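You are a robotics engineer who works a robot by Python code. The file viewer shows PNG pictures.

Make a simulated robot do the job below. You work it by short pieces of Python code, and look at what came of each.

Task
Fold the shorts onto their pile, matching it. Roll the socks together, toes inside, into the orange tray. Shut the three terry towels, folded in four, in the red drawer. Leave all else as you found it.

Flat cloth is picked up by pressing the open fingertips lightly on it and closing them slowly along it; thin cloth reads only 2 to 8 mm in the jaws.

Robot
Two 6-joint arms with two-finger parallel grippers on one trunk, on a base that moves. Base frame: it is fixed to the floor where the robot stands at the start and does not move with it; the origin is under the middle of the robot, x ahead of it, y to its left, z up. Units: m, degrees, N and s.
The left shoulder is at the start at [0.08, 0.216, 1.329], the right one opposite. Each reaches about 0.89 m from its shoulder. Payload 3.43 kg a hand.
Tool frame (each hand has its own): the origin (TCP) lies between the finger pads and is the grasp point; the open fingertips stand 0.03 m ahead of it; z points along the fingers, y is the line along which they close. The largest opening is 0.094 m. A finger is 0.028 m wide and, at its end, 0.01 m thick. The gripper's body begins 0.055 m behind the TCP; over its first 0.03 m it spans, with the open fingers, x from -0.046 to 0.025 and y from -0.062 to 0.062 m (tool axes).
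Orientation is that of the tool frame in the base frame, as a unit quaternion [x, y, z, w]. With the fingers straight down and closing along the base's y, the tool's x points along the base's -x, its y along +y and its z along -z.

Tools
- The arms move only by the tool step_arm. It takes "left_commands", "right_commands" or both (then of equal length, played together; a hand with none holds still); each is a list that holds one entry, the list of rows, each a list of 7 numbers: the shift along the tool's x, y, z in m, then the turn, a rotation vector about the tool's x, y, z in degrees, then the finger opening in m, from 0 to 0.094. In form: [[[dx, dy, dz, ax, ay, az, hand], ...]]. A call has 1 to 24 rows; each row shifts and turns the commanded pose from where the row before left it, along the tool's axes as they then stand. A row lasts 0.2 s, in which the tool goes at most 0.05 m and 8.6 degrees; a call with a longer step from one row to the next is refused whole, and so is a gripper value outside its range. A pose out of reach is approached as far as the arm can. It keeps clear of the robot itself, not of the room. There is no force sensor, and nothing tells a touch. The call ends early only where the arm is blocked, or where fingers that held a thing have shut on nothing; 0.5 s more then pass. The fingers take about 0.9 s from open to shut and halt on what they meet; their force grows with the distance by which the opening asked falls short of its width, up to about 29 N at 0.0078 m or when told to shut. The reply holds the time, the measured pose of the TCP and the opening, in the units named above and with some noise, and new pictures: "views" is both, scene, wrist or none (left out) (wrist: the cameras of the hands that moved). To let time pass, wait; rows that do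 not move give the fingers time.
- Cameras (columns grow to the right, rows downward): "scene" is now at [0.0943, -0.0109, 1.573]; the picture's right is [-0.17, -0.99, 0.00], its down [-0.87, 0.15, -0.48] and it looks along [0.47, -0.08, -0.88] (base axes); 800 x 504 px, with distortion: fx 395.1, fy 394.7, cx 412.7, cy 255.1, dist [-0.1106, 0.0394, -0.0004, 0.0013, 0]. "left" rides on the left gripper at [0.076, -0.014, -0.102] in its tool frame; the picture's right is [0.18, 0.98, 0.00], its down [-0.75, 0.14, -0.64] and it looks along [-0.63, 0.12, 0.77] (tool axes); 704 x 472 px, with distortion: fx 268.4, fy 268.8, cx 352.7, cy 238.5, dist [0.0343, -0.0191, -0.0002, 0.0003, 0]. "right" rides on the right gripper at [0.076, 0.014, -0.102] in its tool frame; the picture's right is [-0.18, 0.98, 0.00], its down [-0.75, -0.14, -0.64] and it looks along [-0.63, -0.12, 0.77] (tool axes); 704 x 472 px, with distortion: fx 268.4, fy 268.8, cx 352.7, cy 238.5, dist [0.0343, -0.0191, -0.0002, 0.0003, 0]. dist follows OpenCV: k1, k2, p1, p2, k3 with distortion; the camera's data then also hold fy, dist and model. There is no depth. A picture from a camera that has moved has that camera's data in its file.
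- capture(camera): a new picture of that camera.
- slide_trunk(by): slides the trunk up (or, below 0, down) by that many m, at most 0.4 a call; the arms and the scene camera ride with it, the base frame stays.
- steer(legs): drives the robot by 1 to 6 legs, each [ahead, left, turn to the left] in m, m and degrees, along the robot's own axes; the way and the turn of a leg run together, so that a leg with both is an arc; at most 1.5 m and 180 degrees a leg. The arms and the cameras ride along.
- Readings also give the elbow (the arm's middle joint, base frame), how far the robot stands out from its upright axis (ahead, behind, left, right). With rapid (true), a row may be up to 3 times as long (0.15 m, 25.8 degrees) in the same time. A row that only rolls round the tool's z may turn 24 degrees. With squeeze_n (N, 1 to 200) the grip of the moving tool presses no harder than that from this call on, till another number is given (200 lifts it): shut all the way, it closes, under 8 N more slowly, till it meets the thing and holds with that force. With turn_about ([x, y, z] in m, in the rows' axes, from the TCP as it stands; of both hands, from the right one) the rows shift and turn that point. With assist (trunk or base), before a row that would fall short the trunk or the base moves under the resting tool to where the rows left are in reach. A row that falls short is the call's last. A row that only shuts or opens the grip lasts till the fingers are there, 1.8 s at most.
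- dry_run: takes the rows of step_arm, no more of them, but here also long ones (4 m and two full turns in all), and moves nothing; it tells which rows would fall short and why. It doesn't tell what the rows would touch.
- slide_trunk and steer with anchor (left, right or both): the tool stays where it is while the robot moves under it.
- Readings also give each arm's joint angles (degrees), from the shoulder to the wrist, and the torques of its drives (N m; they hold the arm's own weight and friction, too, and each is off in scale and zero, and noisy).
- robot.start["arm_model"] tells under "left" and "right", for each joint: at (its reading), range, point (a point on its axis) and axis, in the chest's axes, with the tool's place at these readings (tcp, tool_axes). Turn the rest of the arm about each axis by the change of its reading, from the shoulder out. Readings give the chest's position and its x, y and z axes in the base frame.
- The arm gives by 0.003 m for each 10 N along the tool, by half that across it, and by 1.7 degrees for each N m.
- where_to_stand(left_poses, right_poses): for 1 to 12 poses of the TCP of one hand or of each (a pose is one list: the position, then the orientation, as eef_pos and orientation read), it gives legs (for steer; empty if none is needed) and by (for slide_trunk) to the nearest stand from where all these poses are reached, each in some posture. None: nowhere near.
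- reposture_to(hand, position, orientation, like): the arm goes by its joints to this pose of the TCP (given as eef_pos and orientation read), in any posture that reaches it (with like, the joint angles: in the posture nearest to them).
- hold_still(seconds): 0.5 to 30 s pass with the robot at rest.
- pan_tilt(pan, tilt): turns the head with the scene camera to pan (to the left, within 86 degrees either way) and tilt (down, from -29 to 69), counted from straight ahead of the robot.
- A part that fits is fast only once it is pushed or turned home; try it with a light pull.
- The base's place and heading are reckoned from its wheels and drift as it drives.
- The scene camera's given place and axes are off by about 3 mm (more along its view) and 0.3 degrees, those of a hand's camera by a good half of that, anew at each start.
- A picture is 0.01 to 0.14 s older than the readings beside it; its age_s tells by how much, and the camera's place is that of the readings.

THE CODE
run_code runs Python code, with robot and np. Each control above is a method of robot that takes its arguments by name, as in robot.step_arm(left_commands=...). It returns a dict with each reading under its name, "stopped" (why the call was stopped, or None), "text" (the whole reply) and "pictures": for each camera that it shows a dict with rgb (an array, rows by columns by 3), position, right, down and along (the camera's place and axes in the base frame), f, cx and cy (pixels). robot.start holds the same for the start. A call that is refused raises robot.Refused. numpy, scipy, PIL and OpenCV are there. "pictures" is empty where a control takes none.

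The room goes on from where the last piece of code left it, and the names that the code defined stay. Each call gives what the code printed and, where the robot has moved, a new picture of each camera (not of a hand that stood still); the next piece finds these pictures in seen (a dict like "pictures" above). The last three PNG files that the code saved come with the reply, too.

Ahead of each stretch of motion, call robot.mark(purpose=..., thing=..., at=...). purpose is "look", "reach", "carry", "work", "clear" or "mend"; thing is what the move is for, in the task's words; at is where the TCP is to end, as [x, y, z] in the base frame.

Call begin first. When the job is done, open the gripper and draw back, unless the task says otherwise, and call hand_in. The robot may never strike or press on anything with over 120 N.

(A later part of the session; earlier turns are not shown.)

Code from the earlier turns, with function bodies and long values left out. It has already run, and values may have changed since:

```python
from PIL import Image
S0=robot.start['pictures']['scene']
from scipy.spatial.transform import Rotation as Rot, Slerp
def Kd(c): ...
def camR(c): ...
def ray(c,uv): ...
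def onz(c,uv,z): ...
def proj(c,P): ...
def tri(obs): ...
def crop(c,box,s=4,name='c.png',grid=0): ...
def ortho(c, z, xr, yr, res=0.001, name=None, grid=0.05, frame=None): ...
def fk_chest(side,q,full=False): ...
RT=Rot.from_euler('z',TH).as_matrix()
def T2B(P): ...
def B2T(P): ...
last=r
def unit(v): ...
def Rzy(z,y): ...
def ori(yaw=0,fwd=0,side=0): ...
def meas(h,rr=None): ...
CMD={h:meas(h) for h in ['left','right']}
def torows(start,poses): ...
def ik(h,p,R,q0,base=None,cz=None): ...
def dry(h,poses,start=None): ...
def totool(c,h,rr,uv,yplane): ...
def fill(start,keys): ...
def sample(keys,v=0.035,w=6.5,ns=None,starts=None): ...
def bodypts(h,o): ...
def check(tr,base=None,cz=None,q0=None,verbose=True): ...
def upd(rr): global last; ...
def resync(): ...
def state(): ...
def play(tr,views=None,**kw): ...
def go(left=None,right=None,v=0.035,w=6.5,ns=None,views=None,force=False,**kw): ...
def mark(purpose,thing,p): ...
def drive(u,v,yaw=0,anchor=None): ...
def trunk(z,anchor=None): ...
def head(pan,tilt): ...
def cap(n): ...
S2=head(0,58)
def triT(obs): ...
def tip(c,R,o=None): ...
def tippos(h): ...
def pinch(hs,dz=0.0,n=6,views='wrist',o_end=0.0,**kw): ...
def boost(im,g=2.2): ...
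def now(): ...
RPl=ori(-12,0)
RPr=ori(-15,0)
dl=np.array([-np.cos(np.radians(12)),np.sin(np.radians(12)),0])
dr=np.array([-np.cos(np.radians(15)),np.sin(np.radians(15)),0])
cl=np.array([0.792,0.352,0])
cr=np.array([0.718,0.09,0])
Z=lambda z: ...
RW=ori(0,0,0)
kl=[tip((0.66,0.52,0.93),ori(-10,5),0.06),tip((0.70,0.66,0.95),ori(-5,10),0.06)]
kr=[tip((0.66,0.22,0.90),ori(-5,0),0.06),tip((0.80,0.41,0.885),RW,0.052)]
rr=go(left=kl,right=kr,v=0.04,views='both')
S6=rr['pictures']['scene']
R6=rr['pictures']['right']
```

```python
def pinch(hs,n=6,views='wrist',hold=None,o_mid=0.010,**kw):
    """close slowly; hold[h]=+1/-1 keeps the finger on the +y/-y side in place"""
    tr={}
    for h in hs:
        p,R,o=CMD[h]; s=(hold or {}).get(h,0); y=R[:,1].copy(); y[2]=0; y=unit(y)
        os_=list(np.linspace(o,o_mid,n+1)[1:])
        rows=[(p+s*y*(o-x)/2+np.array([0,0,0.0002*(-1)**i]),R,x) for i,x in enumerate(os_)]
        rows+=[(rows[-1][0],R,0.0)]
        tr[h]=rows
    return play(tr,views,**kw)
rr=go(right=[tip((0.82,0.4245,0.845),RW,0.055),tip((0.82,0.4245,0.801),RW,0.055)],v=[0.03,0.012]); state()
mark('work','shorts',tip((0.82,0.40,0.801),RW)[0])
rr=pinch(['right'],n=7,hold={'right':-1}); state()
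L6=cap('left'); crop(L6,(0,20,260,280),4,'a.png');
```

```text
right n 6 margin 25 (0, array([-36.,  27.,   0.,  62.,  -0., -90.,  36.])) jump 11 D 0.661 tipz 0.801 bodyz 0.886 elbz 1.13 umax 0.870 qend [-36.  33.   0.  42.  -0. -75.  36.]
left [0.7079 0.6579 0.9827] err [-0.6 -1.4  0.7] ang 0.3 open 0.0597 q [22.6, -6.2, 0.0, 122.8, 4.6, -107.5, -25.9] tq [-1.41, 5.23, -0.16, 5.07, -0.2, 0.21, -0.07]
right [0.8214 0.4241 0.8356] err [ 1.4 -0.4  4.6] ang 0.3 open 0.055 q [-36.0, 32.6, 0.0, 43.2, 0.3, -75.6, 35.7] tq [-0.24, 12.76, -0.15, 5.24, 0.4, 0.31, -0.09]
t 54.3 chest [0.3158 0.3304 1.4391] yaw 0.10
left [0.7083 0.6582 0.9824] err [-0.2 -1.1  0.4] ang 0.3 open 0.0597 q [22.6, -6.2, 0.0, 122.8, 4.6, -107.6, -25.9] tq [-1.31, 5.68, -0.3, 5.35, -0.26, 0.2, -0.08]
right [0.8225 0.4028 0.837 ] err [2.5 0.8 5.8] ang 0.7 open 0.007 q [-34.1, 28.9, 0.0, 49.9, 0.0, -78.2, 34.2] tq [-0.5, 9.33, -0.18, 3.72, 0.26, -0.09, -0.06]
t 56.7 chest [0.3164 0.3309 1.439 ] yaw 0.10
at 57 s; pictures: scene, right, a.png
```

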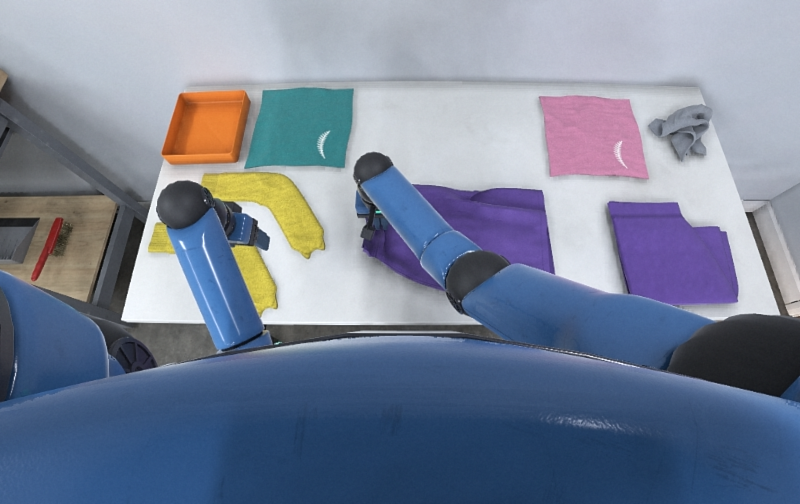

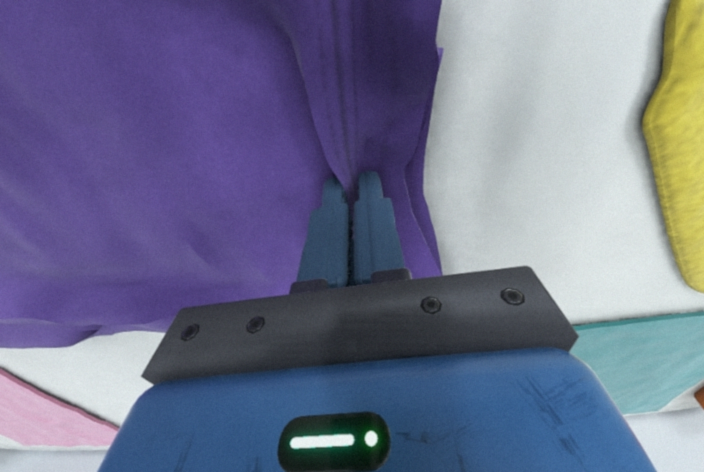

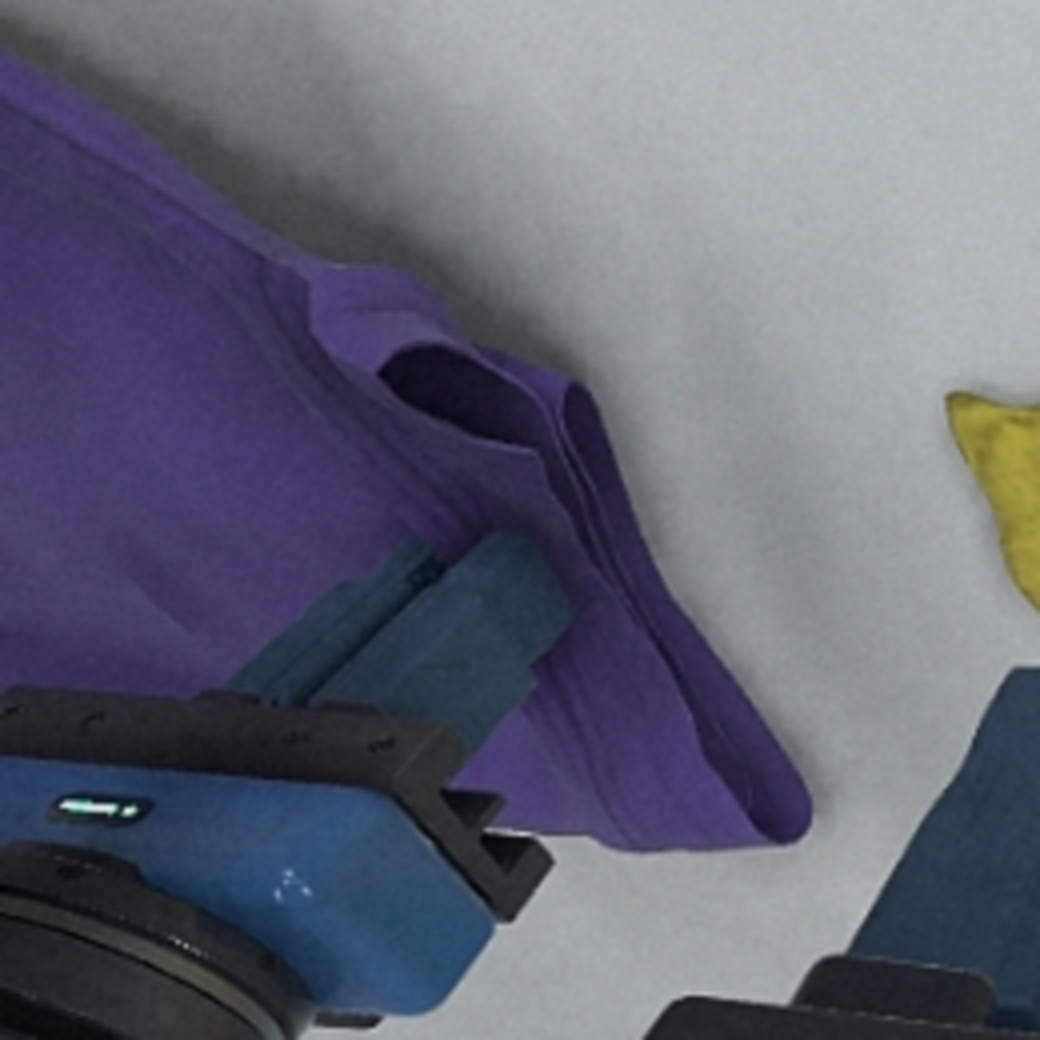

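```python
kr=[tip((0.82,0.392,0.845),ori(0,0,0)),tip((0.82,0.355,0.90),ori(0,0,5))]
mark('work','shorts',tip((0.82,0.01,0.84),ori(0,0,40))[0])
rr=go(right=kr,v=0.025,views='wrist'); state()
L6=cap('left'); crop(L6,(0,0,300,280),3,'a.png');
```

```text
right n 5 margin 17 (4, array([-27.,  20.,   0.,  81.,   5., -98.,  28.])) jump 7 D 0.636 tipz 0.824 bodyz 0.909 elbz 1.11 umax 0.870 qend [-27.  20.   0.  81.   5. -98.  28.]
left [0.7092 0.6583 0.9822] err [ 0.6 -1.   0.2] ang 0.3 open 0.0597 q [22.6, -6.2, 0.0, 122.8, 4.6, -107.6, -25.9] tq [-1.47, 5.26, -0.03, 5.52, -0.27, 0.15, -0.03]
right [0.8204 0.3514 0.9299] err [ 0.4 -1.   0. ] ang 0.1 open 0.003 q [-27.4, 19.7, 0.0, 81.2, 4.4, -98.6, 28.2] tq [0.46, 13.79, 0.29, 7.56, 0.45, 0.13, -0.14]
t 58.2 chest [0.3178 0.3309 1.4389] yaw 0.10
at 58 s; pictures: scene, right, a.png
```

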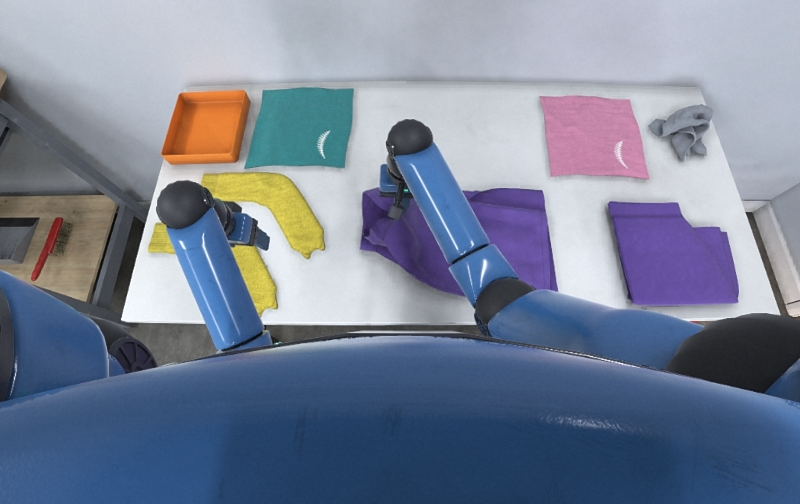

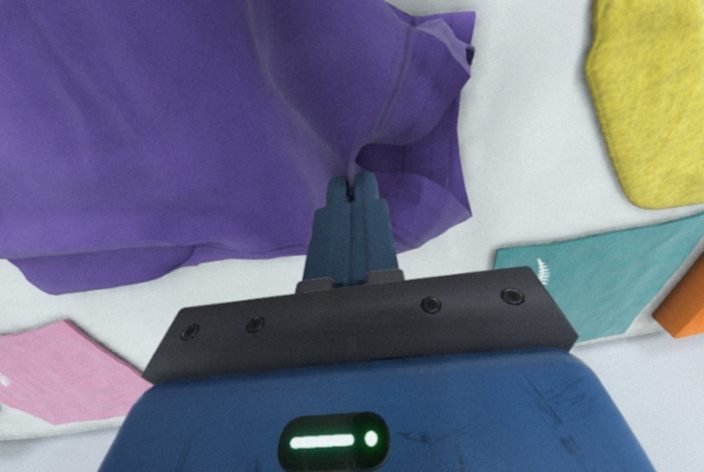

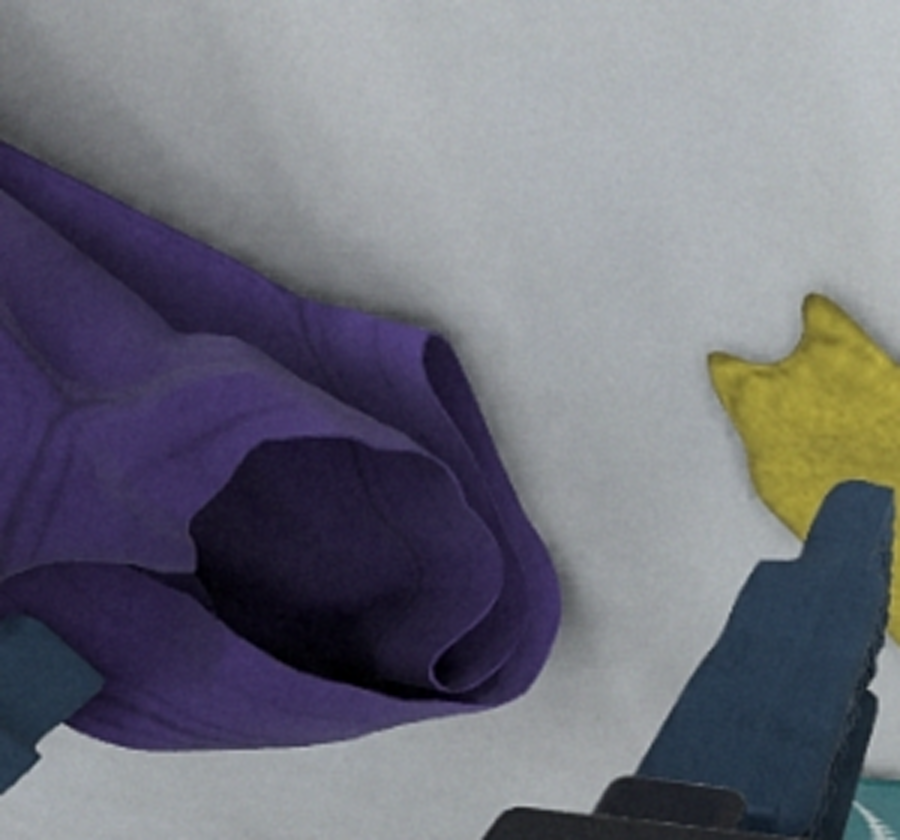

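```python
mark('mend','shorts',tip((0.82,0.44,0.86),RW)[0])
kr=[tip((0.82,0.40,0.865),ori(0,0,0)),tip((0.822,0.428,0.828),RW)]
rr=go(right=kr,v=0.025)
rr=go(right=[tip((0.822,0.432,0.832),RW,0.03),tip((0.822,0.445,0.875),ori(0,0,-3),0.094)],ns=[2,3],views='wrist'); state()
L6=cap('left'); crop(L6,(0,0,300,280),3,'a.png'); R6=rr['pictures']['right']
Image.fromarray(boost(ortho(R6,0.815,(0.68,1.0),(0.2,0.56),0.0004,None,frame=T2B),1.6)).save('b.png')
```

```text
right n 5 margin 19 (0, array([-30.,  22.,   0.,  76.,   3., -96.,  30.])) jump 8 D 0.648 tipz 0.828 bodyz 0.913 elbz 1.12 umax 0.872 qend [-36.  31.   0.  50.  -0. -81.  36.]
right n 5 margin 25 (4, array([-39.,  33.,   0.,  55.,  -2., -90.,  39.])) jump 4 D 0.648 tipz 0.829 bodyz 0.914 elbz 1.15 umax 0.872 qend [-39.  33.   0.  55.  -2. -90.  39.]
left [0.7093 0.6587 0.9819] err [ 0.7 -0.6 -0.1] ang 0.2 open 0.0597 q [22.6, -6.2, 0.0, 122.8, 4.6, -107.6, -25.9] tq [-1.19, 5.95, -0.27, 5.37, -0.22, 0.1, -0.04]
right [0.8222 0.4457 0.9046] err [ 0.2 -0.8 -0.4] ang 0.2 open 0.0935 q [-38.8, 32.8, 0.0, 55.7, -2.2, -90.3, 38.8] tq [-0.58, 17.99, -0.04, 7.65, 0.19, 0.04, -0.05]
t 61.3 chest [0.318  0.3316 1.4389] yaw 0.10
at 61 s; pictures: scene, right, a.png, b.png
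```

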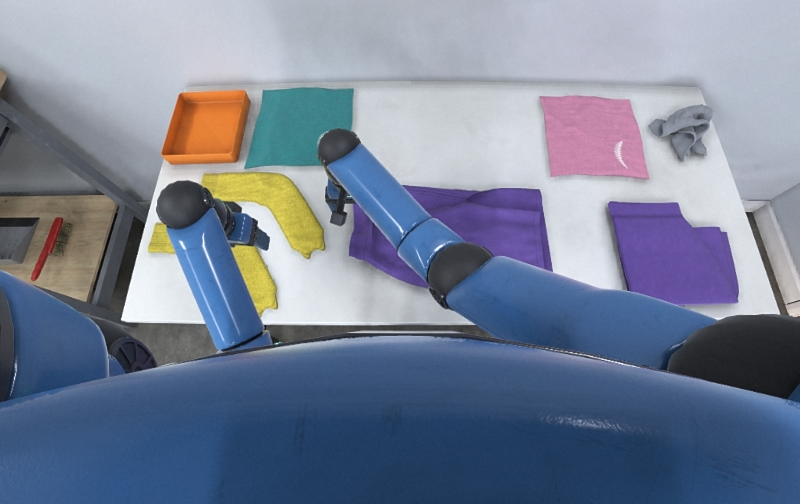

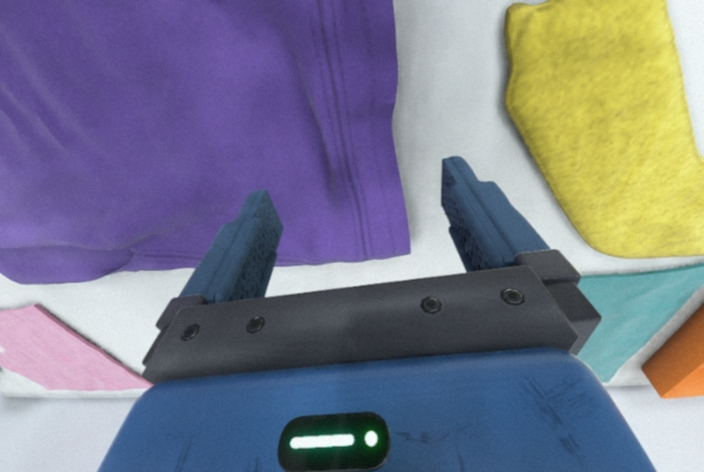

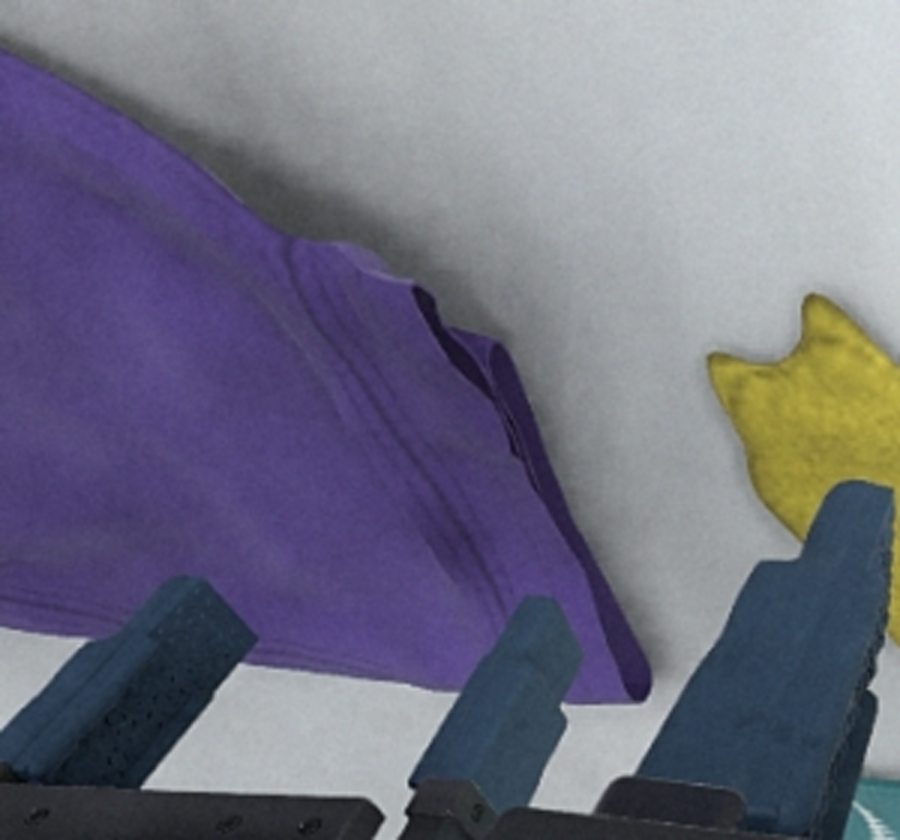

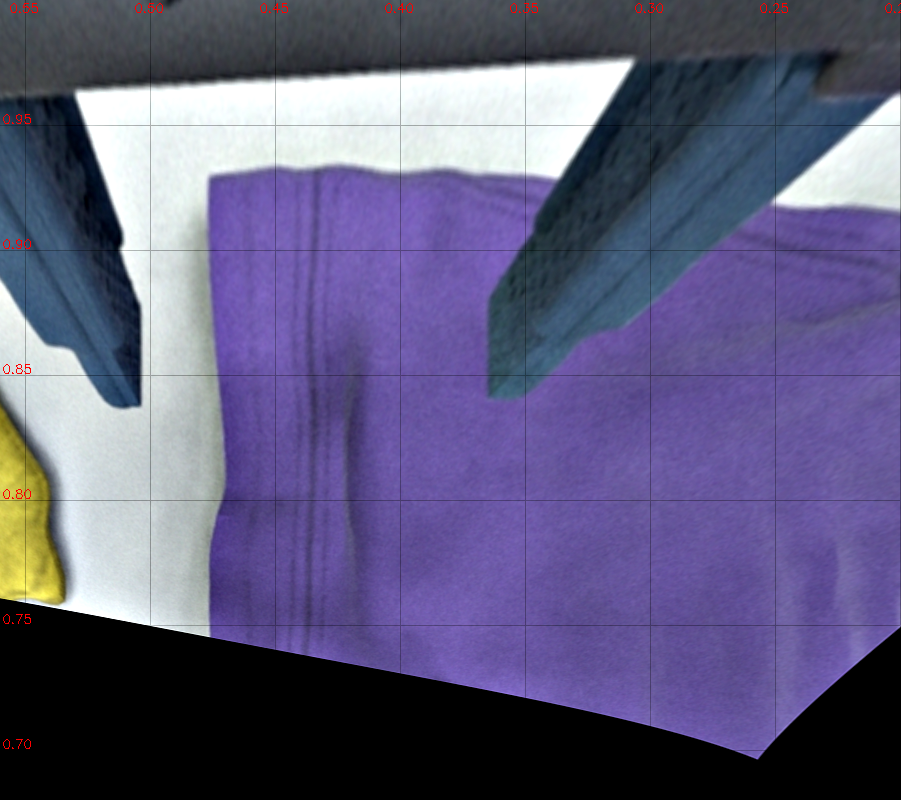

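```python
def edgepose(anchor,out,o,dh,zo,fwd=0,ysign=1,cap_=10):
    """anchor: xy of the inner finger's pad face; out: unit xy toward the outer finger; outer finger dh lower; ysign: +1 if the outer finger is the +y one"""
    out=unit([out[0],out[1],0]); t=min(np.arcsin(min(dh/max(o,1e-3),1)),np.radians(cap_))
    yv=out*np.cos(t)+np.array([0,0,-np.sin(t)]); zv=-out*np.sin(t)+np.array([0,0,-np.cos(t)])
    R=Rzy(zv,ysign*yv)@Rot.from_euler('y',-fwd,degrees=True).as_matrix()
    po=np.array([anchor[0],anchor[1],zo])+out*o*np.cos(t)
    c=po-yv*o/2
    sx=-np.clip((R[2,0])*12,-1,1)
    return (c-R@np.array([sx*0.014,0,0.03]),R,o)
def edgerows(anchor,out,o0,dh,zo,fwd=0,ysign=1,n=8,o1=0.018,cap_=10):
    rows=[edgepose(anchor,out,o,dh,zo,fwd,ysign,cap_) for o in np.linspace(o0,o1,n+1)[1:]]
    p,R,_=rows[-1]
    return rows+[(p,R,0.0),(p+Z(0.0002),R,0.0)]
A=(0.82,0.396)
k0=edgepose(A,(0,1),0.086,0.0056,0.796)
mark('reach','shorts',k0[0])
rr=go(right=[(k0[0]+Z(0.035),k0[1],k0[2]),k0],v=[0.025,0.012]); state()
mark('work','shorts',k0[0])
rr=play({'right':edgerows(A,(0,1),0.086,0.0056,0.796,n=9)},views='wrist'); state()
L6=cap('left'); crop(L6,(0,0,300,280),3,'a.png');
```

```text
right n 5 margin 27 (4, array([-39.,  39.,   0.,  29.,  -3., -71.,  40.])) jump 6 D 0.677 tipz 0.795 bodyz 0.880 elbz 1.16 umax 0.871 qend [-39.  39.   0.  29.  -3. -71.  40.]
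left [0.7078 0.6571 0.9826] err [-0.8 -2.2  0.6] ang 0.3 open 0.0597 q [22.6, -6.2, 0.0, 122.8, 4.6, -107.5, -25.9] tq [-0.97, 5.76, -0.36, 5.59, -0.19, 0.05, -0.04]
right [0.8208 0.4398 0.8328] err [ 0.8 -1.   4.1] ang 0.6 open 0.085 q [-38.5, 39.0, 0.0, 30.8, -2.6, -72.0, 39.2] tq [-0.26, 14.67, 0.07, 5.17, 0.13, 0.99, -0.08]
t 62.7 chest [0.3158 0.3295 1.4391] yaw 0.10
left [0.7083 0.6587 0.9823] err [-0.2 -0.6  0.3] ang 0.3 open 0.0597 q [22.6, -6.2, 0.0, 122.8, 4.6, -107.6, -25.9] tq [-1.32, 5.53, 0.22, 5.46, -0.25, 0.16, -0.07]
right [0.8224 0.413  0.8328] err [2.4 2.9 5.5] ang 0.2 open 0.0118 q [-38.2, 38.5, 0.0, 31.3, -8.2, -76.1, 40.5] tq [0.28, 9.05, -0.19, 3.4, 0.26, 0.01, -0.03]
t 65.7 chest [0.3165 0.3315 1.439 ] yaw 0.10
at 66 s; pictures: scene, right, a.png
```

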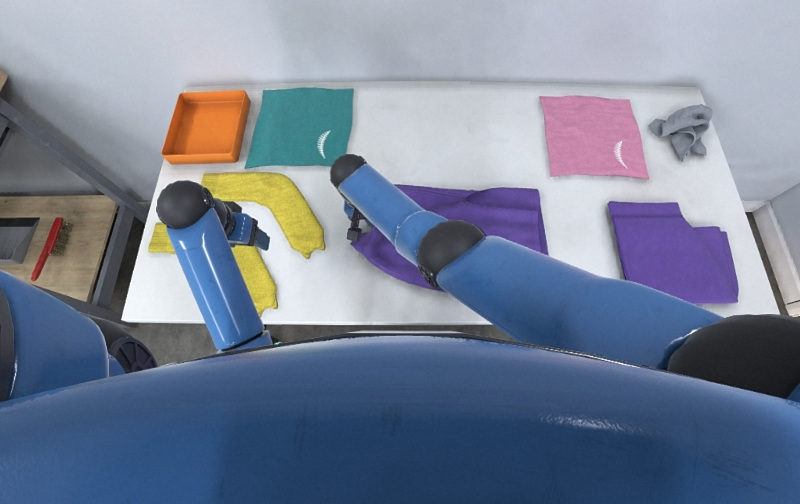

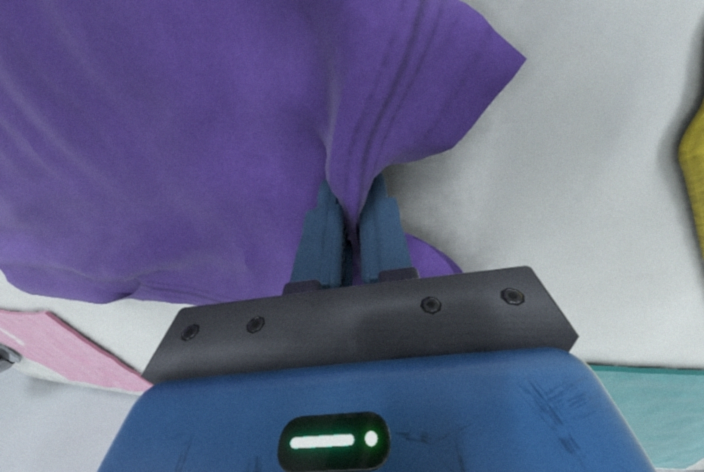

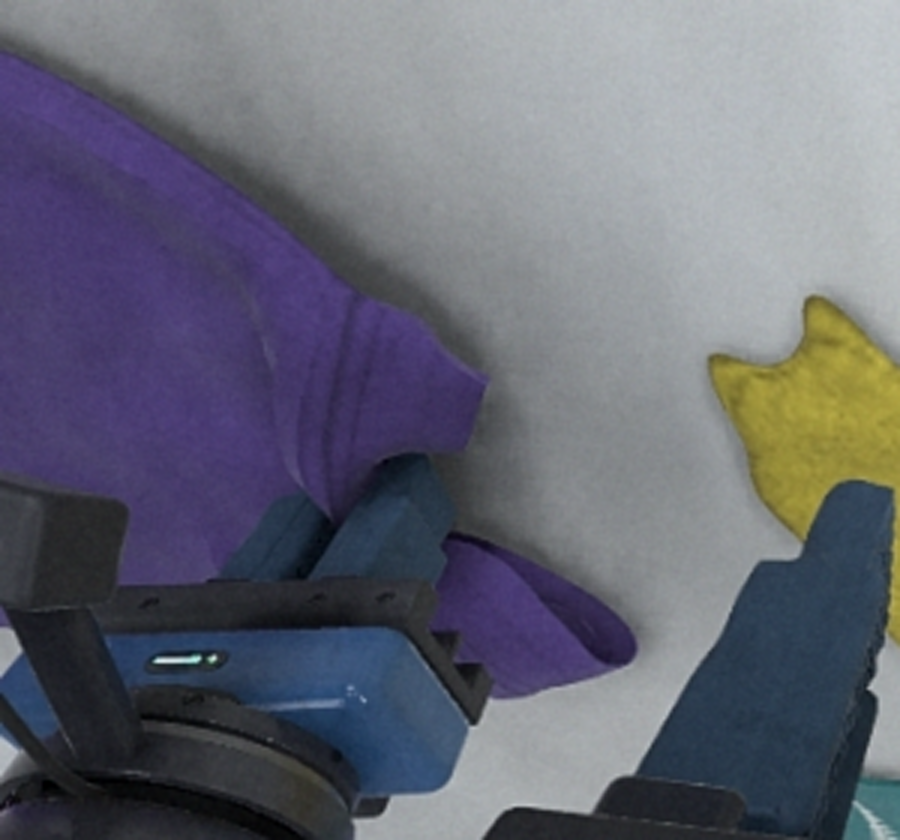

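```python
kr=[tip((0.82,0.385,0.85),ori(0,0,-8)),tip((0.82,0.315,0.93),ori(0,0,5)),tip((0.82,0.22,0.97),ori(0,0,22)),tip((0.82,0.125,0.935),ori(0,0,38)),tip((0.82,0.06,0.865),ori(0,0,48))]
mark('work','shorts',kr[-1][0])
rr=go(right=kr,v=0.026,views='both'); state()
S7=rr['pictures']['scene']
Image.fromarray(boost(ortho(S7,0.82,(0.54,1.0),(-0.18,0.46),0.0005,None,frame=T2B),1.6)).save('a.png')
```

```text
right n 19 margin 4 (10, array([  -1.,   13.,    0.,  100.,   24., -111.,   11.])) jump 15 D 0.655 tipz 0.821 bodyz 0.876 elbz 1.09 umax 0.870 qend [  28.   24.    0.   55.   42. -102.  -28.]
left [0.7093 0.6587 0.9819] err [ 0.7 -0.6 -0.1] ang 0.2 open 0.0597 q [22.6, -6.2, 0.0, 122.8, 4.6, -107.6, -25.9] tq [-1.54, 5.84, -0.25, 5.44, -0.21, 0.13, -0.07]
right [0.8205 0.0377 0.8843] err [ 0.5  0.  -0.8] ang 0.3 open 0.01 q [28.5, 23.3, 0.0, 55.2, 41.9, -102.4, -28.4] tq [-0.64, 14.16, -0.22, 7.76, 1.2, -0.58, -0.05]
t 70.1 chest [0.3181 0.3317 1.4389] yaw 0.10
at 71 s; pictures: scene, right, a.png
```

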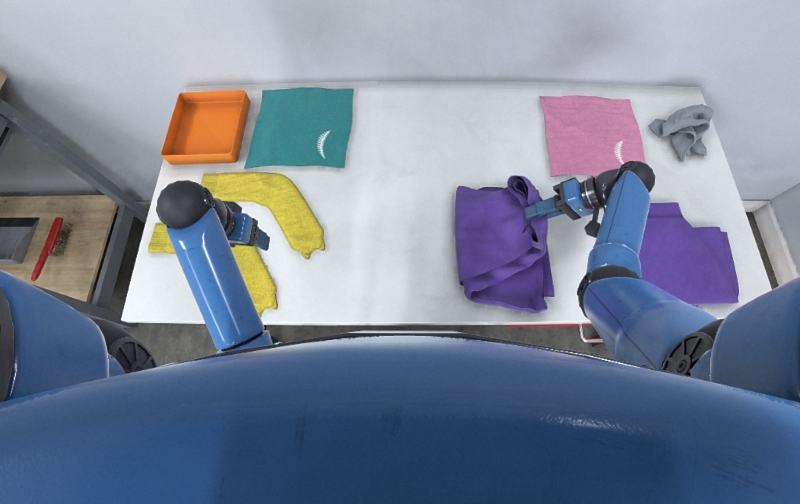

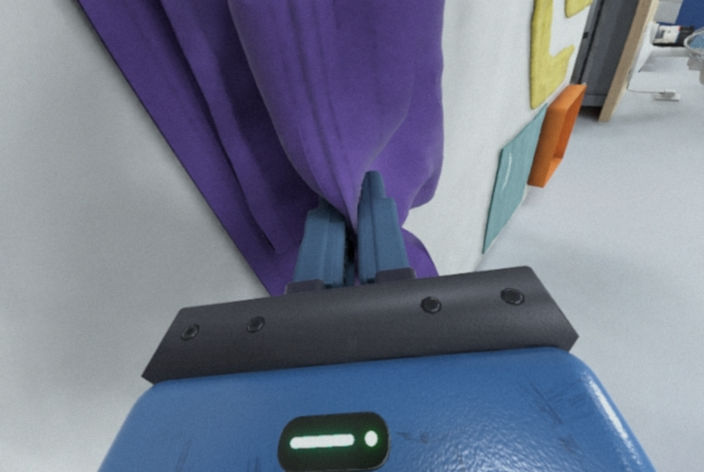

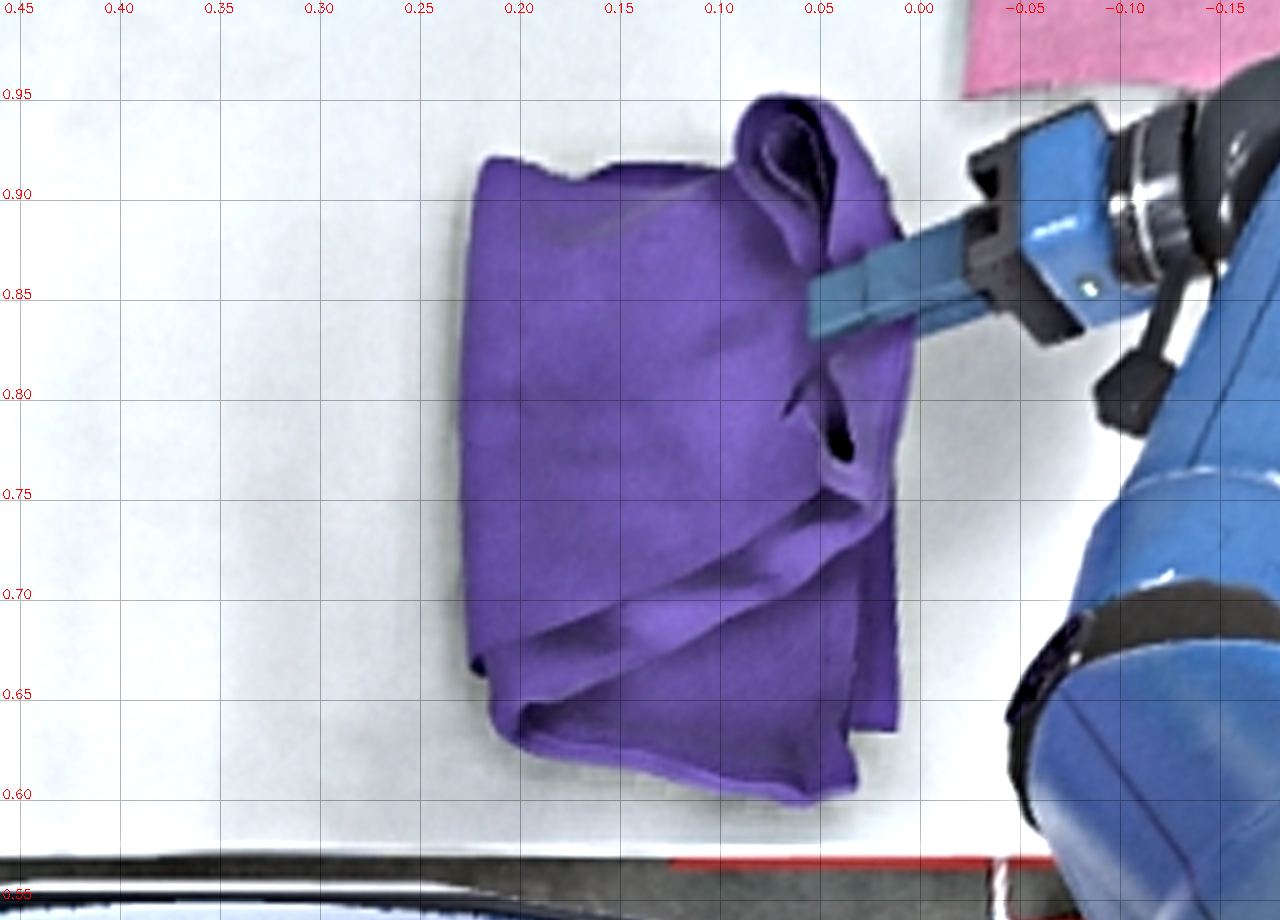

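```python
now()
R48=ori(0,0,50); yv=R48[:,1]
p1=tip((0.82,0.046,0.845),R48)[0]
p2=p1+yv*0.03
p3=p2+np.array([0,-0.075,0.004])
p4=p3+np.array([-0.02,-0.02,0.06])
mark('clear','shorts',p4)
rr=go(right=[(p1,R48,0.0)],v=0.015)
rr=go(right=[(p1+yv*0.002,R48,0.014),(p2,R48,0.07),(p3,R48,0.07),(p4,ori(0,5,38),0.07)],ns=[1,4,5,3],views='both'); state()
S7=rr['pictures']['scene']
Image.fromarray(boost(ortho(S7,0.82,(0.54,1.0),(-0.18,0.46),0.0005,None,frame=T2B),1.6)).save('a.png')
```

```text
05 07:38
right n 2 margin 14 (0, array([  30.,   25.,    0.,   49.,   42., -101.,  -31.])) jump 7 D 0.661 tipz 0.837 bodyz 0.852 elbz 1.13 umax 0.870 qend [ 30.  28.   0.  42.  42. -99. -35.]
right n 13 margin 2 (12, array([  37.,   21.,    0.,   75.,   35., -113.,  -29.])) jump 13 D 0.666 tipz 0.832 bodyz 0.854 elbz 1.12 umax 0.870 qend [  37.   21.    0.   75.   35. -113.  -29.]
left [0.7093 0.6587 0.9819] err [ 0.7 -0.6 -0.1] ang 0.2 open 0.0597 q [22.6, -6.2, 0.0, 122.8, 4.6, -107.6, -25.9] tq [-1.29, 5.19, -0.21, 5.68, -0.21, 0.09, -0.04]
right [ 0.8    -0.0529  0.9509] err [ 0.  -0.2 -0.4] ang 0.4 open 0.0698 q [37.1, 21.5, 0.0, 74.6, 35.3, -113.3, -29.7] tq [-0.19, 13.89, 0.17, 7.6, 0.99, -0.33, -0.08]
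t 75.0 chest [0.318  0.3315 1.4389] yaw 0.10
at 75 s; pictures: scene, right, a.png
```

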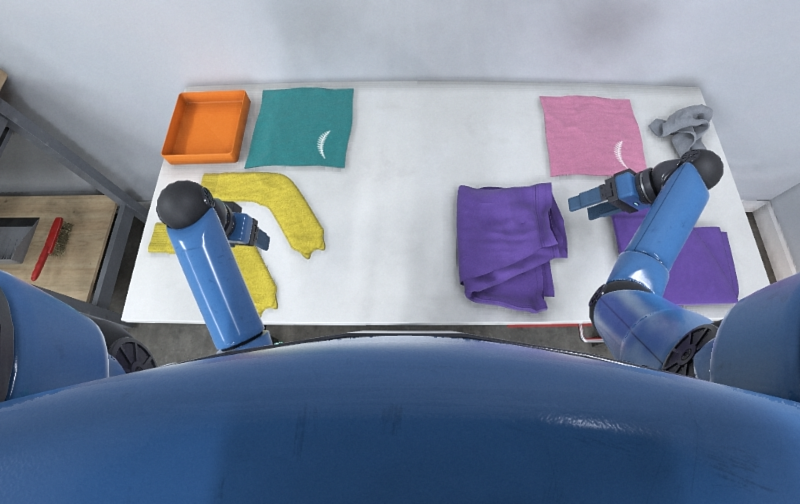

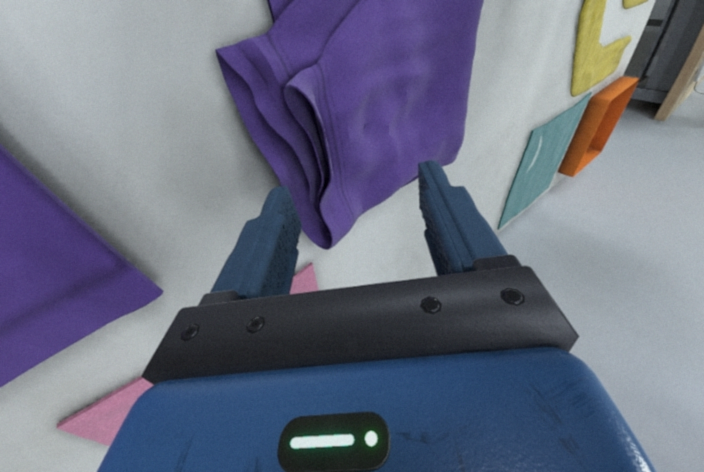

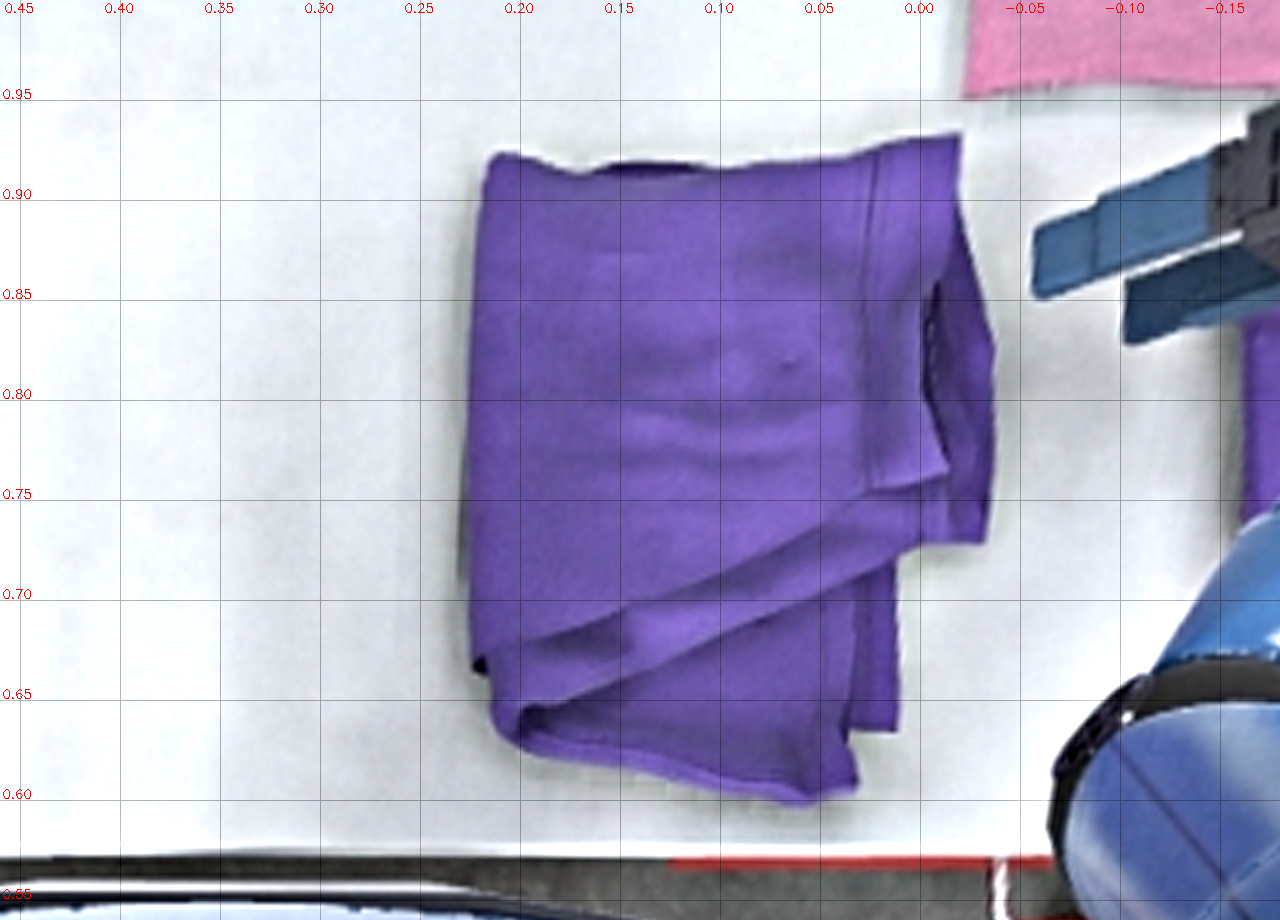

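```python
def caps(h,p,R,q0,base=None,cz=None):
    s=ik(h,p,R,q0,base,cz)
    if s is None: return None
    if base is None:
        cp=B2T(last['chest position']); cR=RT.T@np.array(last['chest axes']).T
        if cz is not None: cp[2]=cz
    else: cp=np.array([base[0],base[1],cz]); cR=Rot.from_euler('z',base[2],degrees=True).as_matrix()
    sh=cp+cR@np.array([0.08,0.216 if h=='left' else -0.216,0]); w=p-0.205*R[:,2]; sg=1 if h=='right' else -1
    T=lambda a:p+R@np.array(a)
    return s,[(sh,s[2],0.058),(s[2],w,0.045),(w,T([0,0,-0.13]),0.047),(T([0,-.04,-0.085]),T([0,.04,-0.085]),0.032),(T([-.03,0,-.07]),T([-.03,0,-.12]),0.022),(T([0.03,0,-.125]),T([0.08,sg*.014,-.11]),0.02),(T([0,0,-0.05]),T([0,0,0.015]),0.018)]
def segd(a,b,c,d):
    t=np.linspace(0,1,15)[:,None]; A=a+(b-a)*t; B=c+(d-c)*t
    return np.linalg.norm(A[:,None]-B[None],axis=2).min()
def clear2(pl,pr,base=None,cz=None,ql=None,qr=None):
    a=caps('left',pl[0],pl[1],last['left_joint angles'] if ql is None else ql,base,cz); b=caps('right',pr[0],pr[1],[0,20,0,80,0,-90,0] if qr is None else qr,base,cz)
    if a is None or b is None: return ('unreach',a is None,b is None)
    d=min((segd(x[0],x[1],y[0],y[1])-x[2]-y[2],i,j) for i,x in enumerate(a[1]) for j,y in enumerate(b[1]))
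    return round(d[0],3),d[1:],a[0][0].round(0),round(a[0][3],3),b[0][0].round(0)
for cz in [1.33,1.37]:
  for fl,fr in [(0,0),(0,15),(10,20)]:
    for o in [0.08,0.03]:
        pl=edgepose((0.885,0.162),(0,1),o,0.0115,0.797,fl,cap_=16); pr=edgepose((0.70,0.162),(0,1),o,0.0115,0.797,fr,cap_=16)
        print(cz,fl,fr,o,clear2(pl,pr,cz=cz))
S7=cap('scene')
Image.fromarray(boost(ortho(S7,0.825,(0.54,1.0),(-0.55,-0.05),0.0005,None,frame=T2B),1.6)).save('a.png')
print('pile corner',*triT([(S7,(609,202.5)),(S2,(601.5,292.5))]), *triT([(S7,(609,202.5)),(S0,(348,133))]))
```

```text
1.33 0 0 0.08 (np.float64(0.01), (1, 2), array([-33.,  40.,   0.,  49.,   7., -85.,  32.]), np.float64(0.649), array([ -22.,   -4.,    0.,  113.,   -8., -112.,   19.]))
1.33 0 0 0.03 (np.float64(0.009), (1, 2), array([-32.,  39.,   0.,  49.,  14., -80.,  31.]), np.float64(0.65), array([ -23.,   -4.,    0.,  111.,  -16., -113.,   17.]))
1.33 0 15 0.08 (np.float64(0.038), (1, 2), array([-33.,  40.,   0.,  49.,   7., -85.,  32.]), np.float64(0.649), array([-25., -11.,   0., 119., -14., -97.,  21.]))
1.33 0 15 0.03 (np.float64(0.037), (1, 2), array([-32.,  39.,   0.,  49.,  14., -80.,  31.]), np.float64(0.65), array([-26., -11.,   0., 117., -21., -99.,  19.]))
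1.33 10 20 0.08 (np.float64(0.037), (1, 2), array([-34.,  35.,   0.,  59.,   1., -80.,  35.]), np.float64(0.63), array([-27., -14.,   0., 121., -16., -92.,  23.]))
1.33 10 20 0.03 (np.float64(0.037), (1, 2), array([-34.,  34.,   0.,  58.,   8., -75.,  34.]), np.float64(0.631), array([-28., -14.,   0., 119., -23., -94.,  21.]))
1.37 0 0 0.08 (np.float64(0.018), (1, 2), array([-33.,  42.,   0.,  37.,   7., -75.,  31.]), np.float64(0.668), array([ -22.,   -5.,    0.,  107.,   -8., -105.,   20.]))
1.37 0 0 0.03 (np.float64(0.019), (1, 2), array([-32.,  42.,   0.,  36.,  14., -70.,  28.]), np.float64(0.67), array([ -23.,   -4.,    0.,  105.,  -15., -106.,   19.]))
1.37 0 15 0.08 (np.float64(0.048), (1, 2), array([-33.,  42.,   0.,  37.,   7., -75.,  31.]), np.float64(0.668), array([-25., -12.,   0., 112., -14., -90.,  23.]))
1.37 0 15 0.03 (np.float64(0.049), (1, 2), array([-32.,  42.,   0.,  36.,  14., -70.,  28.]), np.float64(0.67), array([-26., -11.,   0., 111., -21., -92.,  22.]))
1.37 10 20 0.08 (np.float64(0.043), (1, 2), array([-34.,  36.,   0.,  49.,   1., -72.,  35.]), np.float64(0.649), array([-27., -15.,   0., 114., -16., -85.,  25.]))
1.37 10 20 0.03 (np.float64(0.044), (1, 2), array([-34.,  36.,   0.,  48.,   8., -67.,  33.]), np.float64(0.651), array([-28., -14.,   0., 112., -23., -87.,  24.]))
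pile corner [ 0.9037 -0.1919  0.7702] [0.0004, 0.0004] [ 0.8811 -0.1687  0.8117] [0.0006, 0.0006]
at 75 s; pictures: a.png
```

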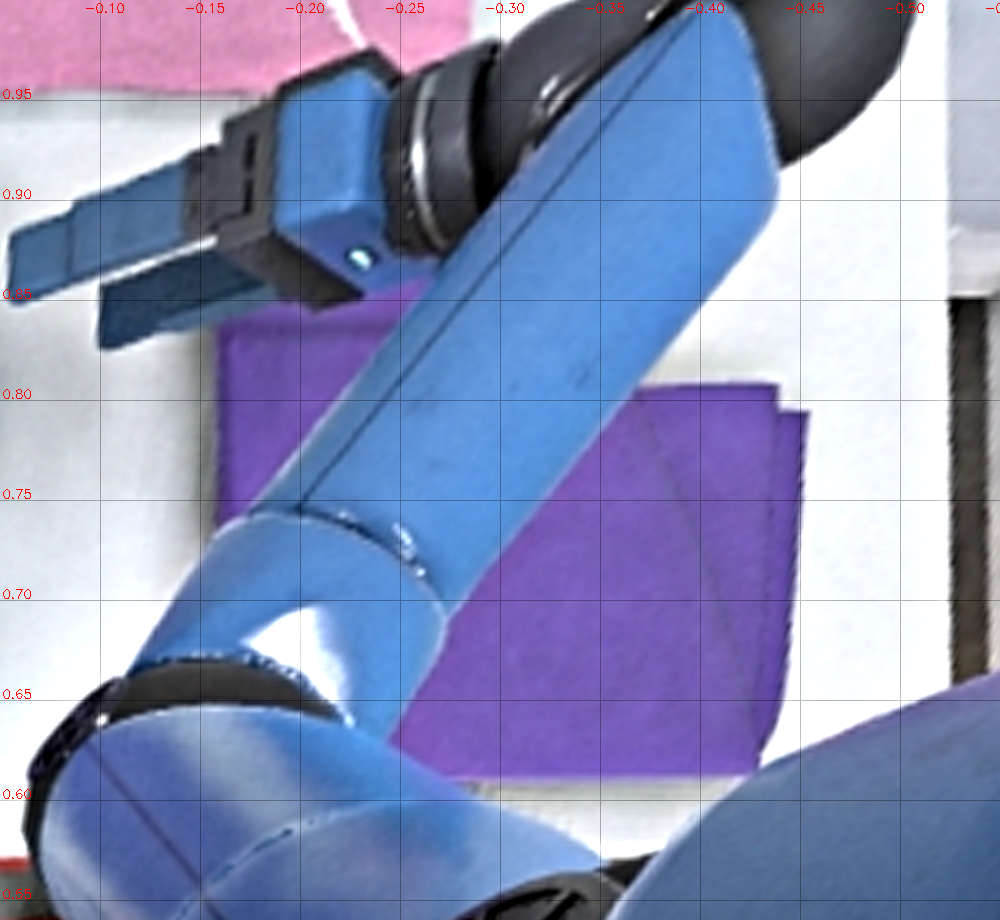

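```python
def checkboth(tr,base=None,cz=None):
    ql=last['left_joint angles'];qr=last['right_joint angles'];m=(9,)
    N=len(next(iter(tr.values())))
    for i in range(N):
        a=tr['left'][i] if 'left' in tr else CMD['left']; b=tr['right'][i] if 'right' in tr else CMD['right']
        c=clear2(a,b,base,cz,ql,qr)
        if c[0]=='unreach': return c,i
        ql,qr=c[2],c[4]
        if c[0]<m[0]: m=(float(c[0]),c[1],i)
    return m
def go(left=None,right=None,v=0.035,w=6.5,ns=None,views=None,force=False,dryonly=False,**kw):
    keys={h:k for h,k in(('left',left),('right',right)) if k is not None}
    tr=sample(keys,v,w,ns)
    ok=check(tr); c=checkboth(tr); print('arm gap',c)
    if dryonly: return tr
    if (not ok or c[0]=='unreach' or c[0]<0.008) and not force: raise RuntimeError('plan not ok')
    return play(tr,views,**kw)
AL=(0.882,0.160); AR=(0.705,0.162)
gl=edgepose(AL,(0,1),0.08,0.0115,0.797,4,cap_=16); gr=edgepose(AR,(0,1),0.08,0.0115,0.797,12,cap_=16)
up=lambda k,z:(k[0]+Z(z),k[1],k[2])
mark('reach','shorts',gl[0])
rr=go(left=[((0.82,0.45,0.99),ori(0,10,-4),0.07),up(gl,0.14)],right=[((0.75,0.07,0.98),ori(0,10,12),0.075),up(gr,0.14)],v=0.04)
trunk(1.36); state()
```

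```text
left n 13 margin 7 (0, array([  16.,   -5.,    0.,  122.,    4., -108.,  -19.])) jump 11 D 0.630 tipz 0.935 bodyz 1.017 elbz 1.09 umax 0.934 qend [-33.  38.   0.  58.   5. -89.  34.]
right n 13 margin 1 (0, array([  35.,   17.,    0.,   84.,   34., -114.,  -26.])) jump 10 D 0.555 tipz 0.907 bodyz 0.967 elbz 1.09 umax 0.835 qend [ -24.   -7.    0.  121.  -13. -106.   18.]
arm gap (0.021, (1, 2), 12)
left [0.8927 0.2029 0.894 ] err [0. 0. 0.] ang 0.0 open 0.08 q [-33.2, 38.5, 0.0, 57.6, 4.6, -88.3, 33.7] tq [-1.17, 18.42, -0.21, 5.53, -0.2, 0.2, -0.05]
right [0.7135 0.205  0.8958] err [0. 0. 0.] ang 0.0 open 0.0788 q [-23.4, -6.8, 0.0, 121.4, -12.5, -106.3, 18.1] tq [-0.83, 4.83, 0.09, 7.68, 0.09, 0.28, -0.07]
t 80.0 chest [0.3181 0.3314 1.3603] yaw 0.10
at 80 s; pictures: scene, right, left
```

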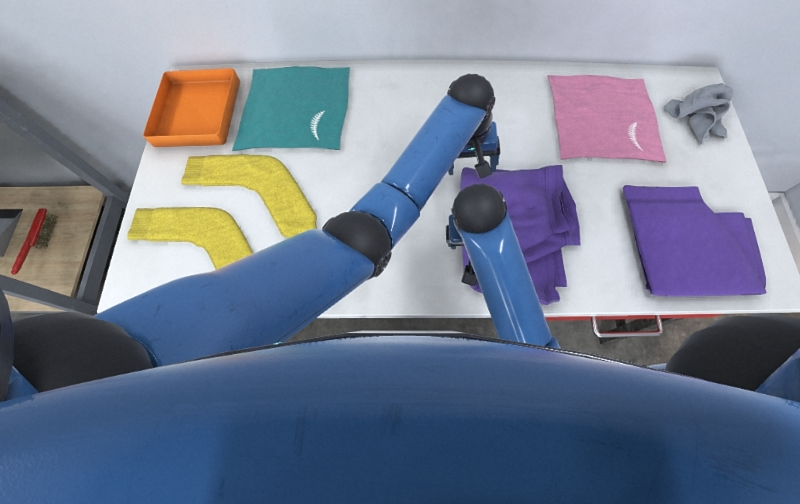

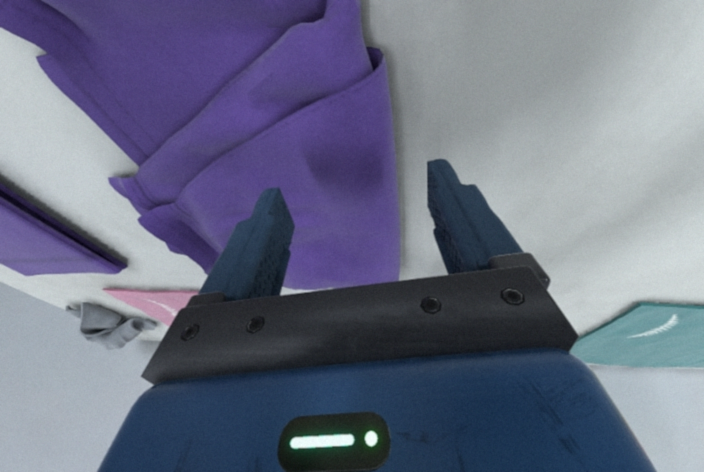

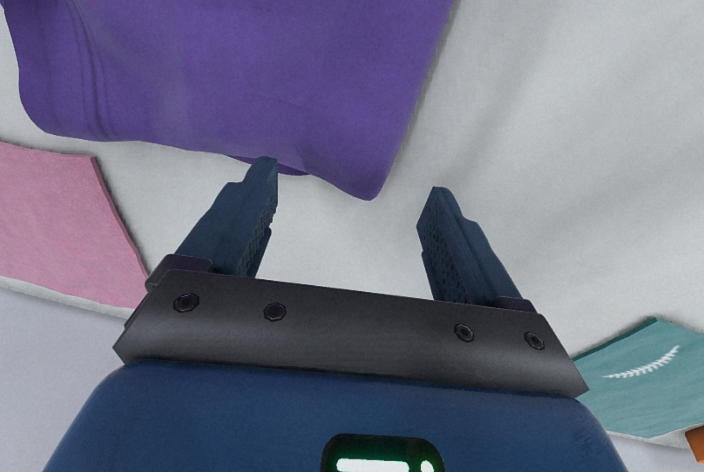

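```python
AL=(0.870,0.158); AR=(0.695,0.160)
gl=edgepose(AL,(0,1),0.08,0.0115,0.797,4,cap_=16); gr=edgepose(AR,(0,1),0.08,0.0115,0.797,12,cap_=16)
rr=go(left=[up(gl,0.035),gl],right=[up(gr,0.035),gr],v=[0.025,0.012]); state()
mark('work','shorts',gl[0])
rr=play({'left':edgerows(AL,(0,1),0.08,0.0115,0.797,4,n=7,o1=0.03,cap_=16),'right':edgerows(AR,(0,1),0.08,0.0115,0.797,12,n=7,o1=0.03,cap_=16)},views='both'); state()
```

```text
left n 5 margin 29 (0, array([-34.,  37.,   0.,  57.,   5., -86.,  34.])) jump 3 D 0.651 tipz 0.795 bodyz 0.877 elbz 1.09 umax 0.923 qend [-34.  37.   0.  49.   5. -78.  34.]
right n 5 margin 12 (0, array([ -24.,   -9.,    0.,  120.,  -13., -103.,   19.])) jump 4 D 0.436 tipz 0.796 bodyz 0.874 elbz 9.00 umax 0.738 qend [-24. -11.   0. 114. -12. -95.  21.]
arm gap (0.022, (1, 2), 0)
left [0.8794 0.2022 0.8365] err [-0.1  0.2  3.3] ang 0.5 open 0.08 q [-34.0, 37.7, 0.0, 48.6, 4.2, -78.7, 33.9] tq [-1.92, 15.02, -0.02, 3.79, 0.04, 0.43, -0.1]
right [0.7022 0.2038 0.8387] err [-0.3 -0.4  4. ] ang 0.7 open 0.0795 q [-24.1, -10.8, 0.0, 114.4, -12.3, -95.1, 21.3] tq [-2.22, 1.89, 0.05, 4.43, 1.39, 0.23, -0.18]
t 81.9 chest [0.3161 0.3309 1.3604] yaw 0.10
left [0.8785 0.1812 0.8352] err [-0.6  0.3  4.3] ang 0.5 open 0.014 q [-33.4, 36.5, 0.0, 49.2, 11.7, -73.4, 31.7] tq [-1.63, 12.46, -0.27, 2.41, -0.42, 0.09, -0.09]
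right [0.7018 0.185  0.8362] err [-0.7  1.7  3.9] ang 0.7 open 0.01 q [-25.7, -10.3, 0.0, 112.4, -20.1, -97.1, 20.6] tq [-0.09, -0.01, 0.34, 4.47, 0.28, -0.29, -0.01]
t 85.7 chest [0.316  0.3325 1.3603] yaw 0.10
at 86 s; pictures: scene, right, left
```

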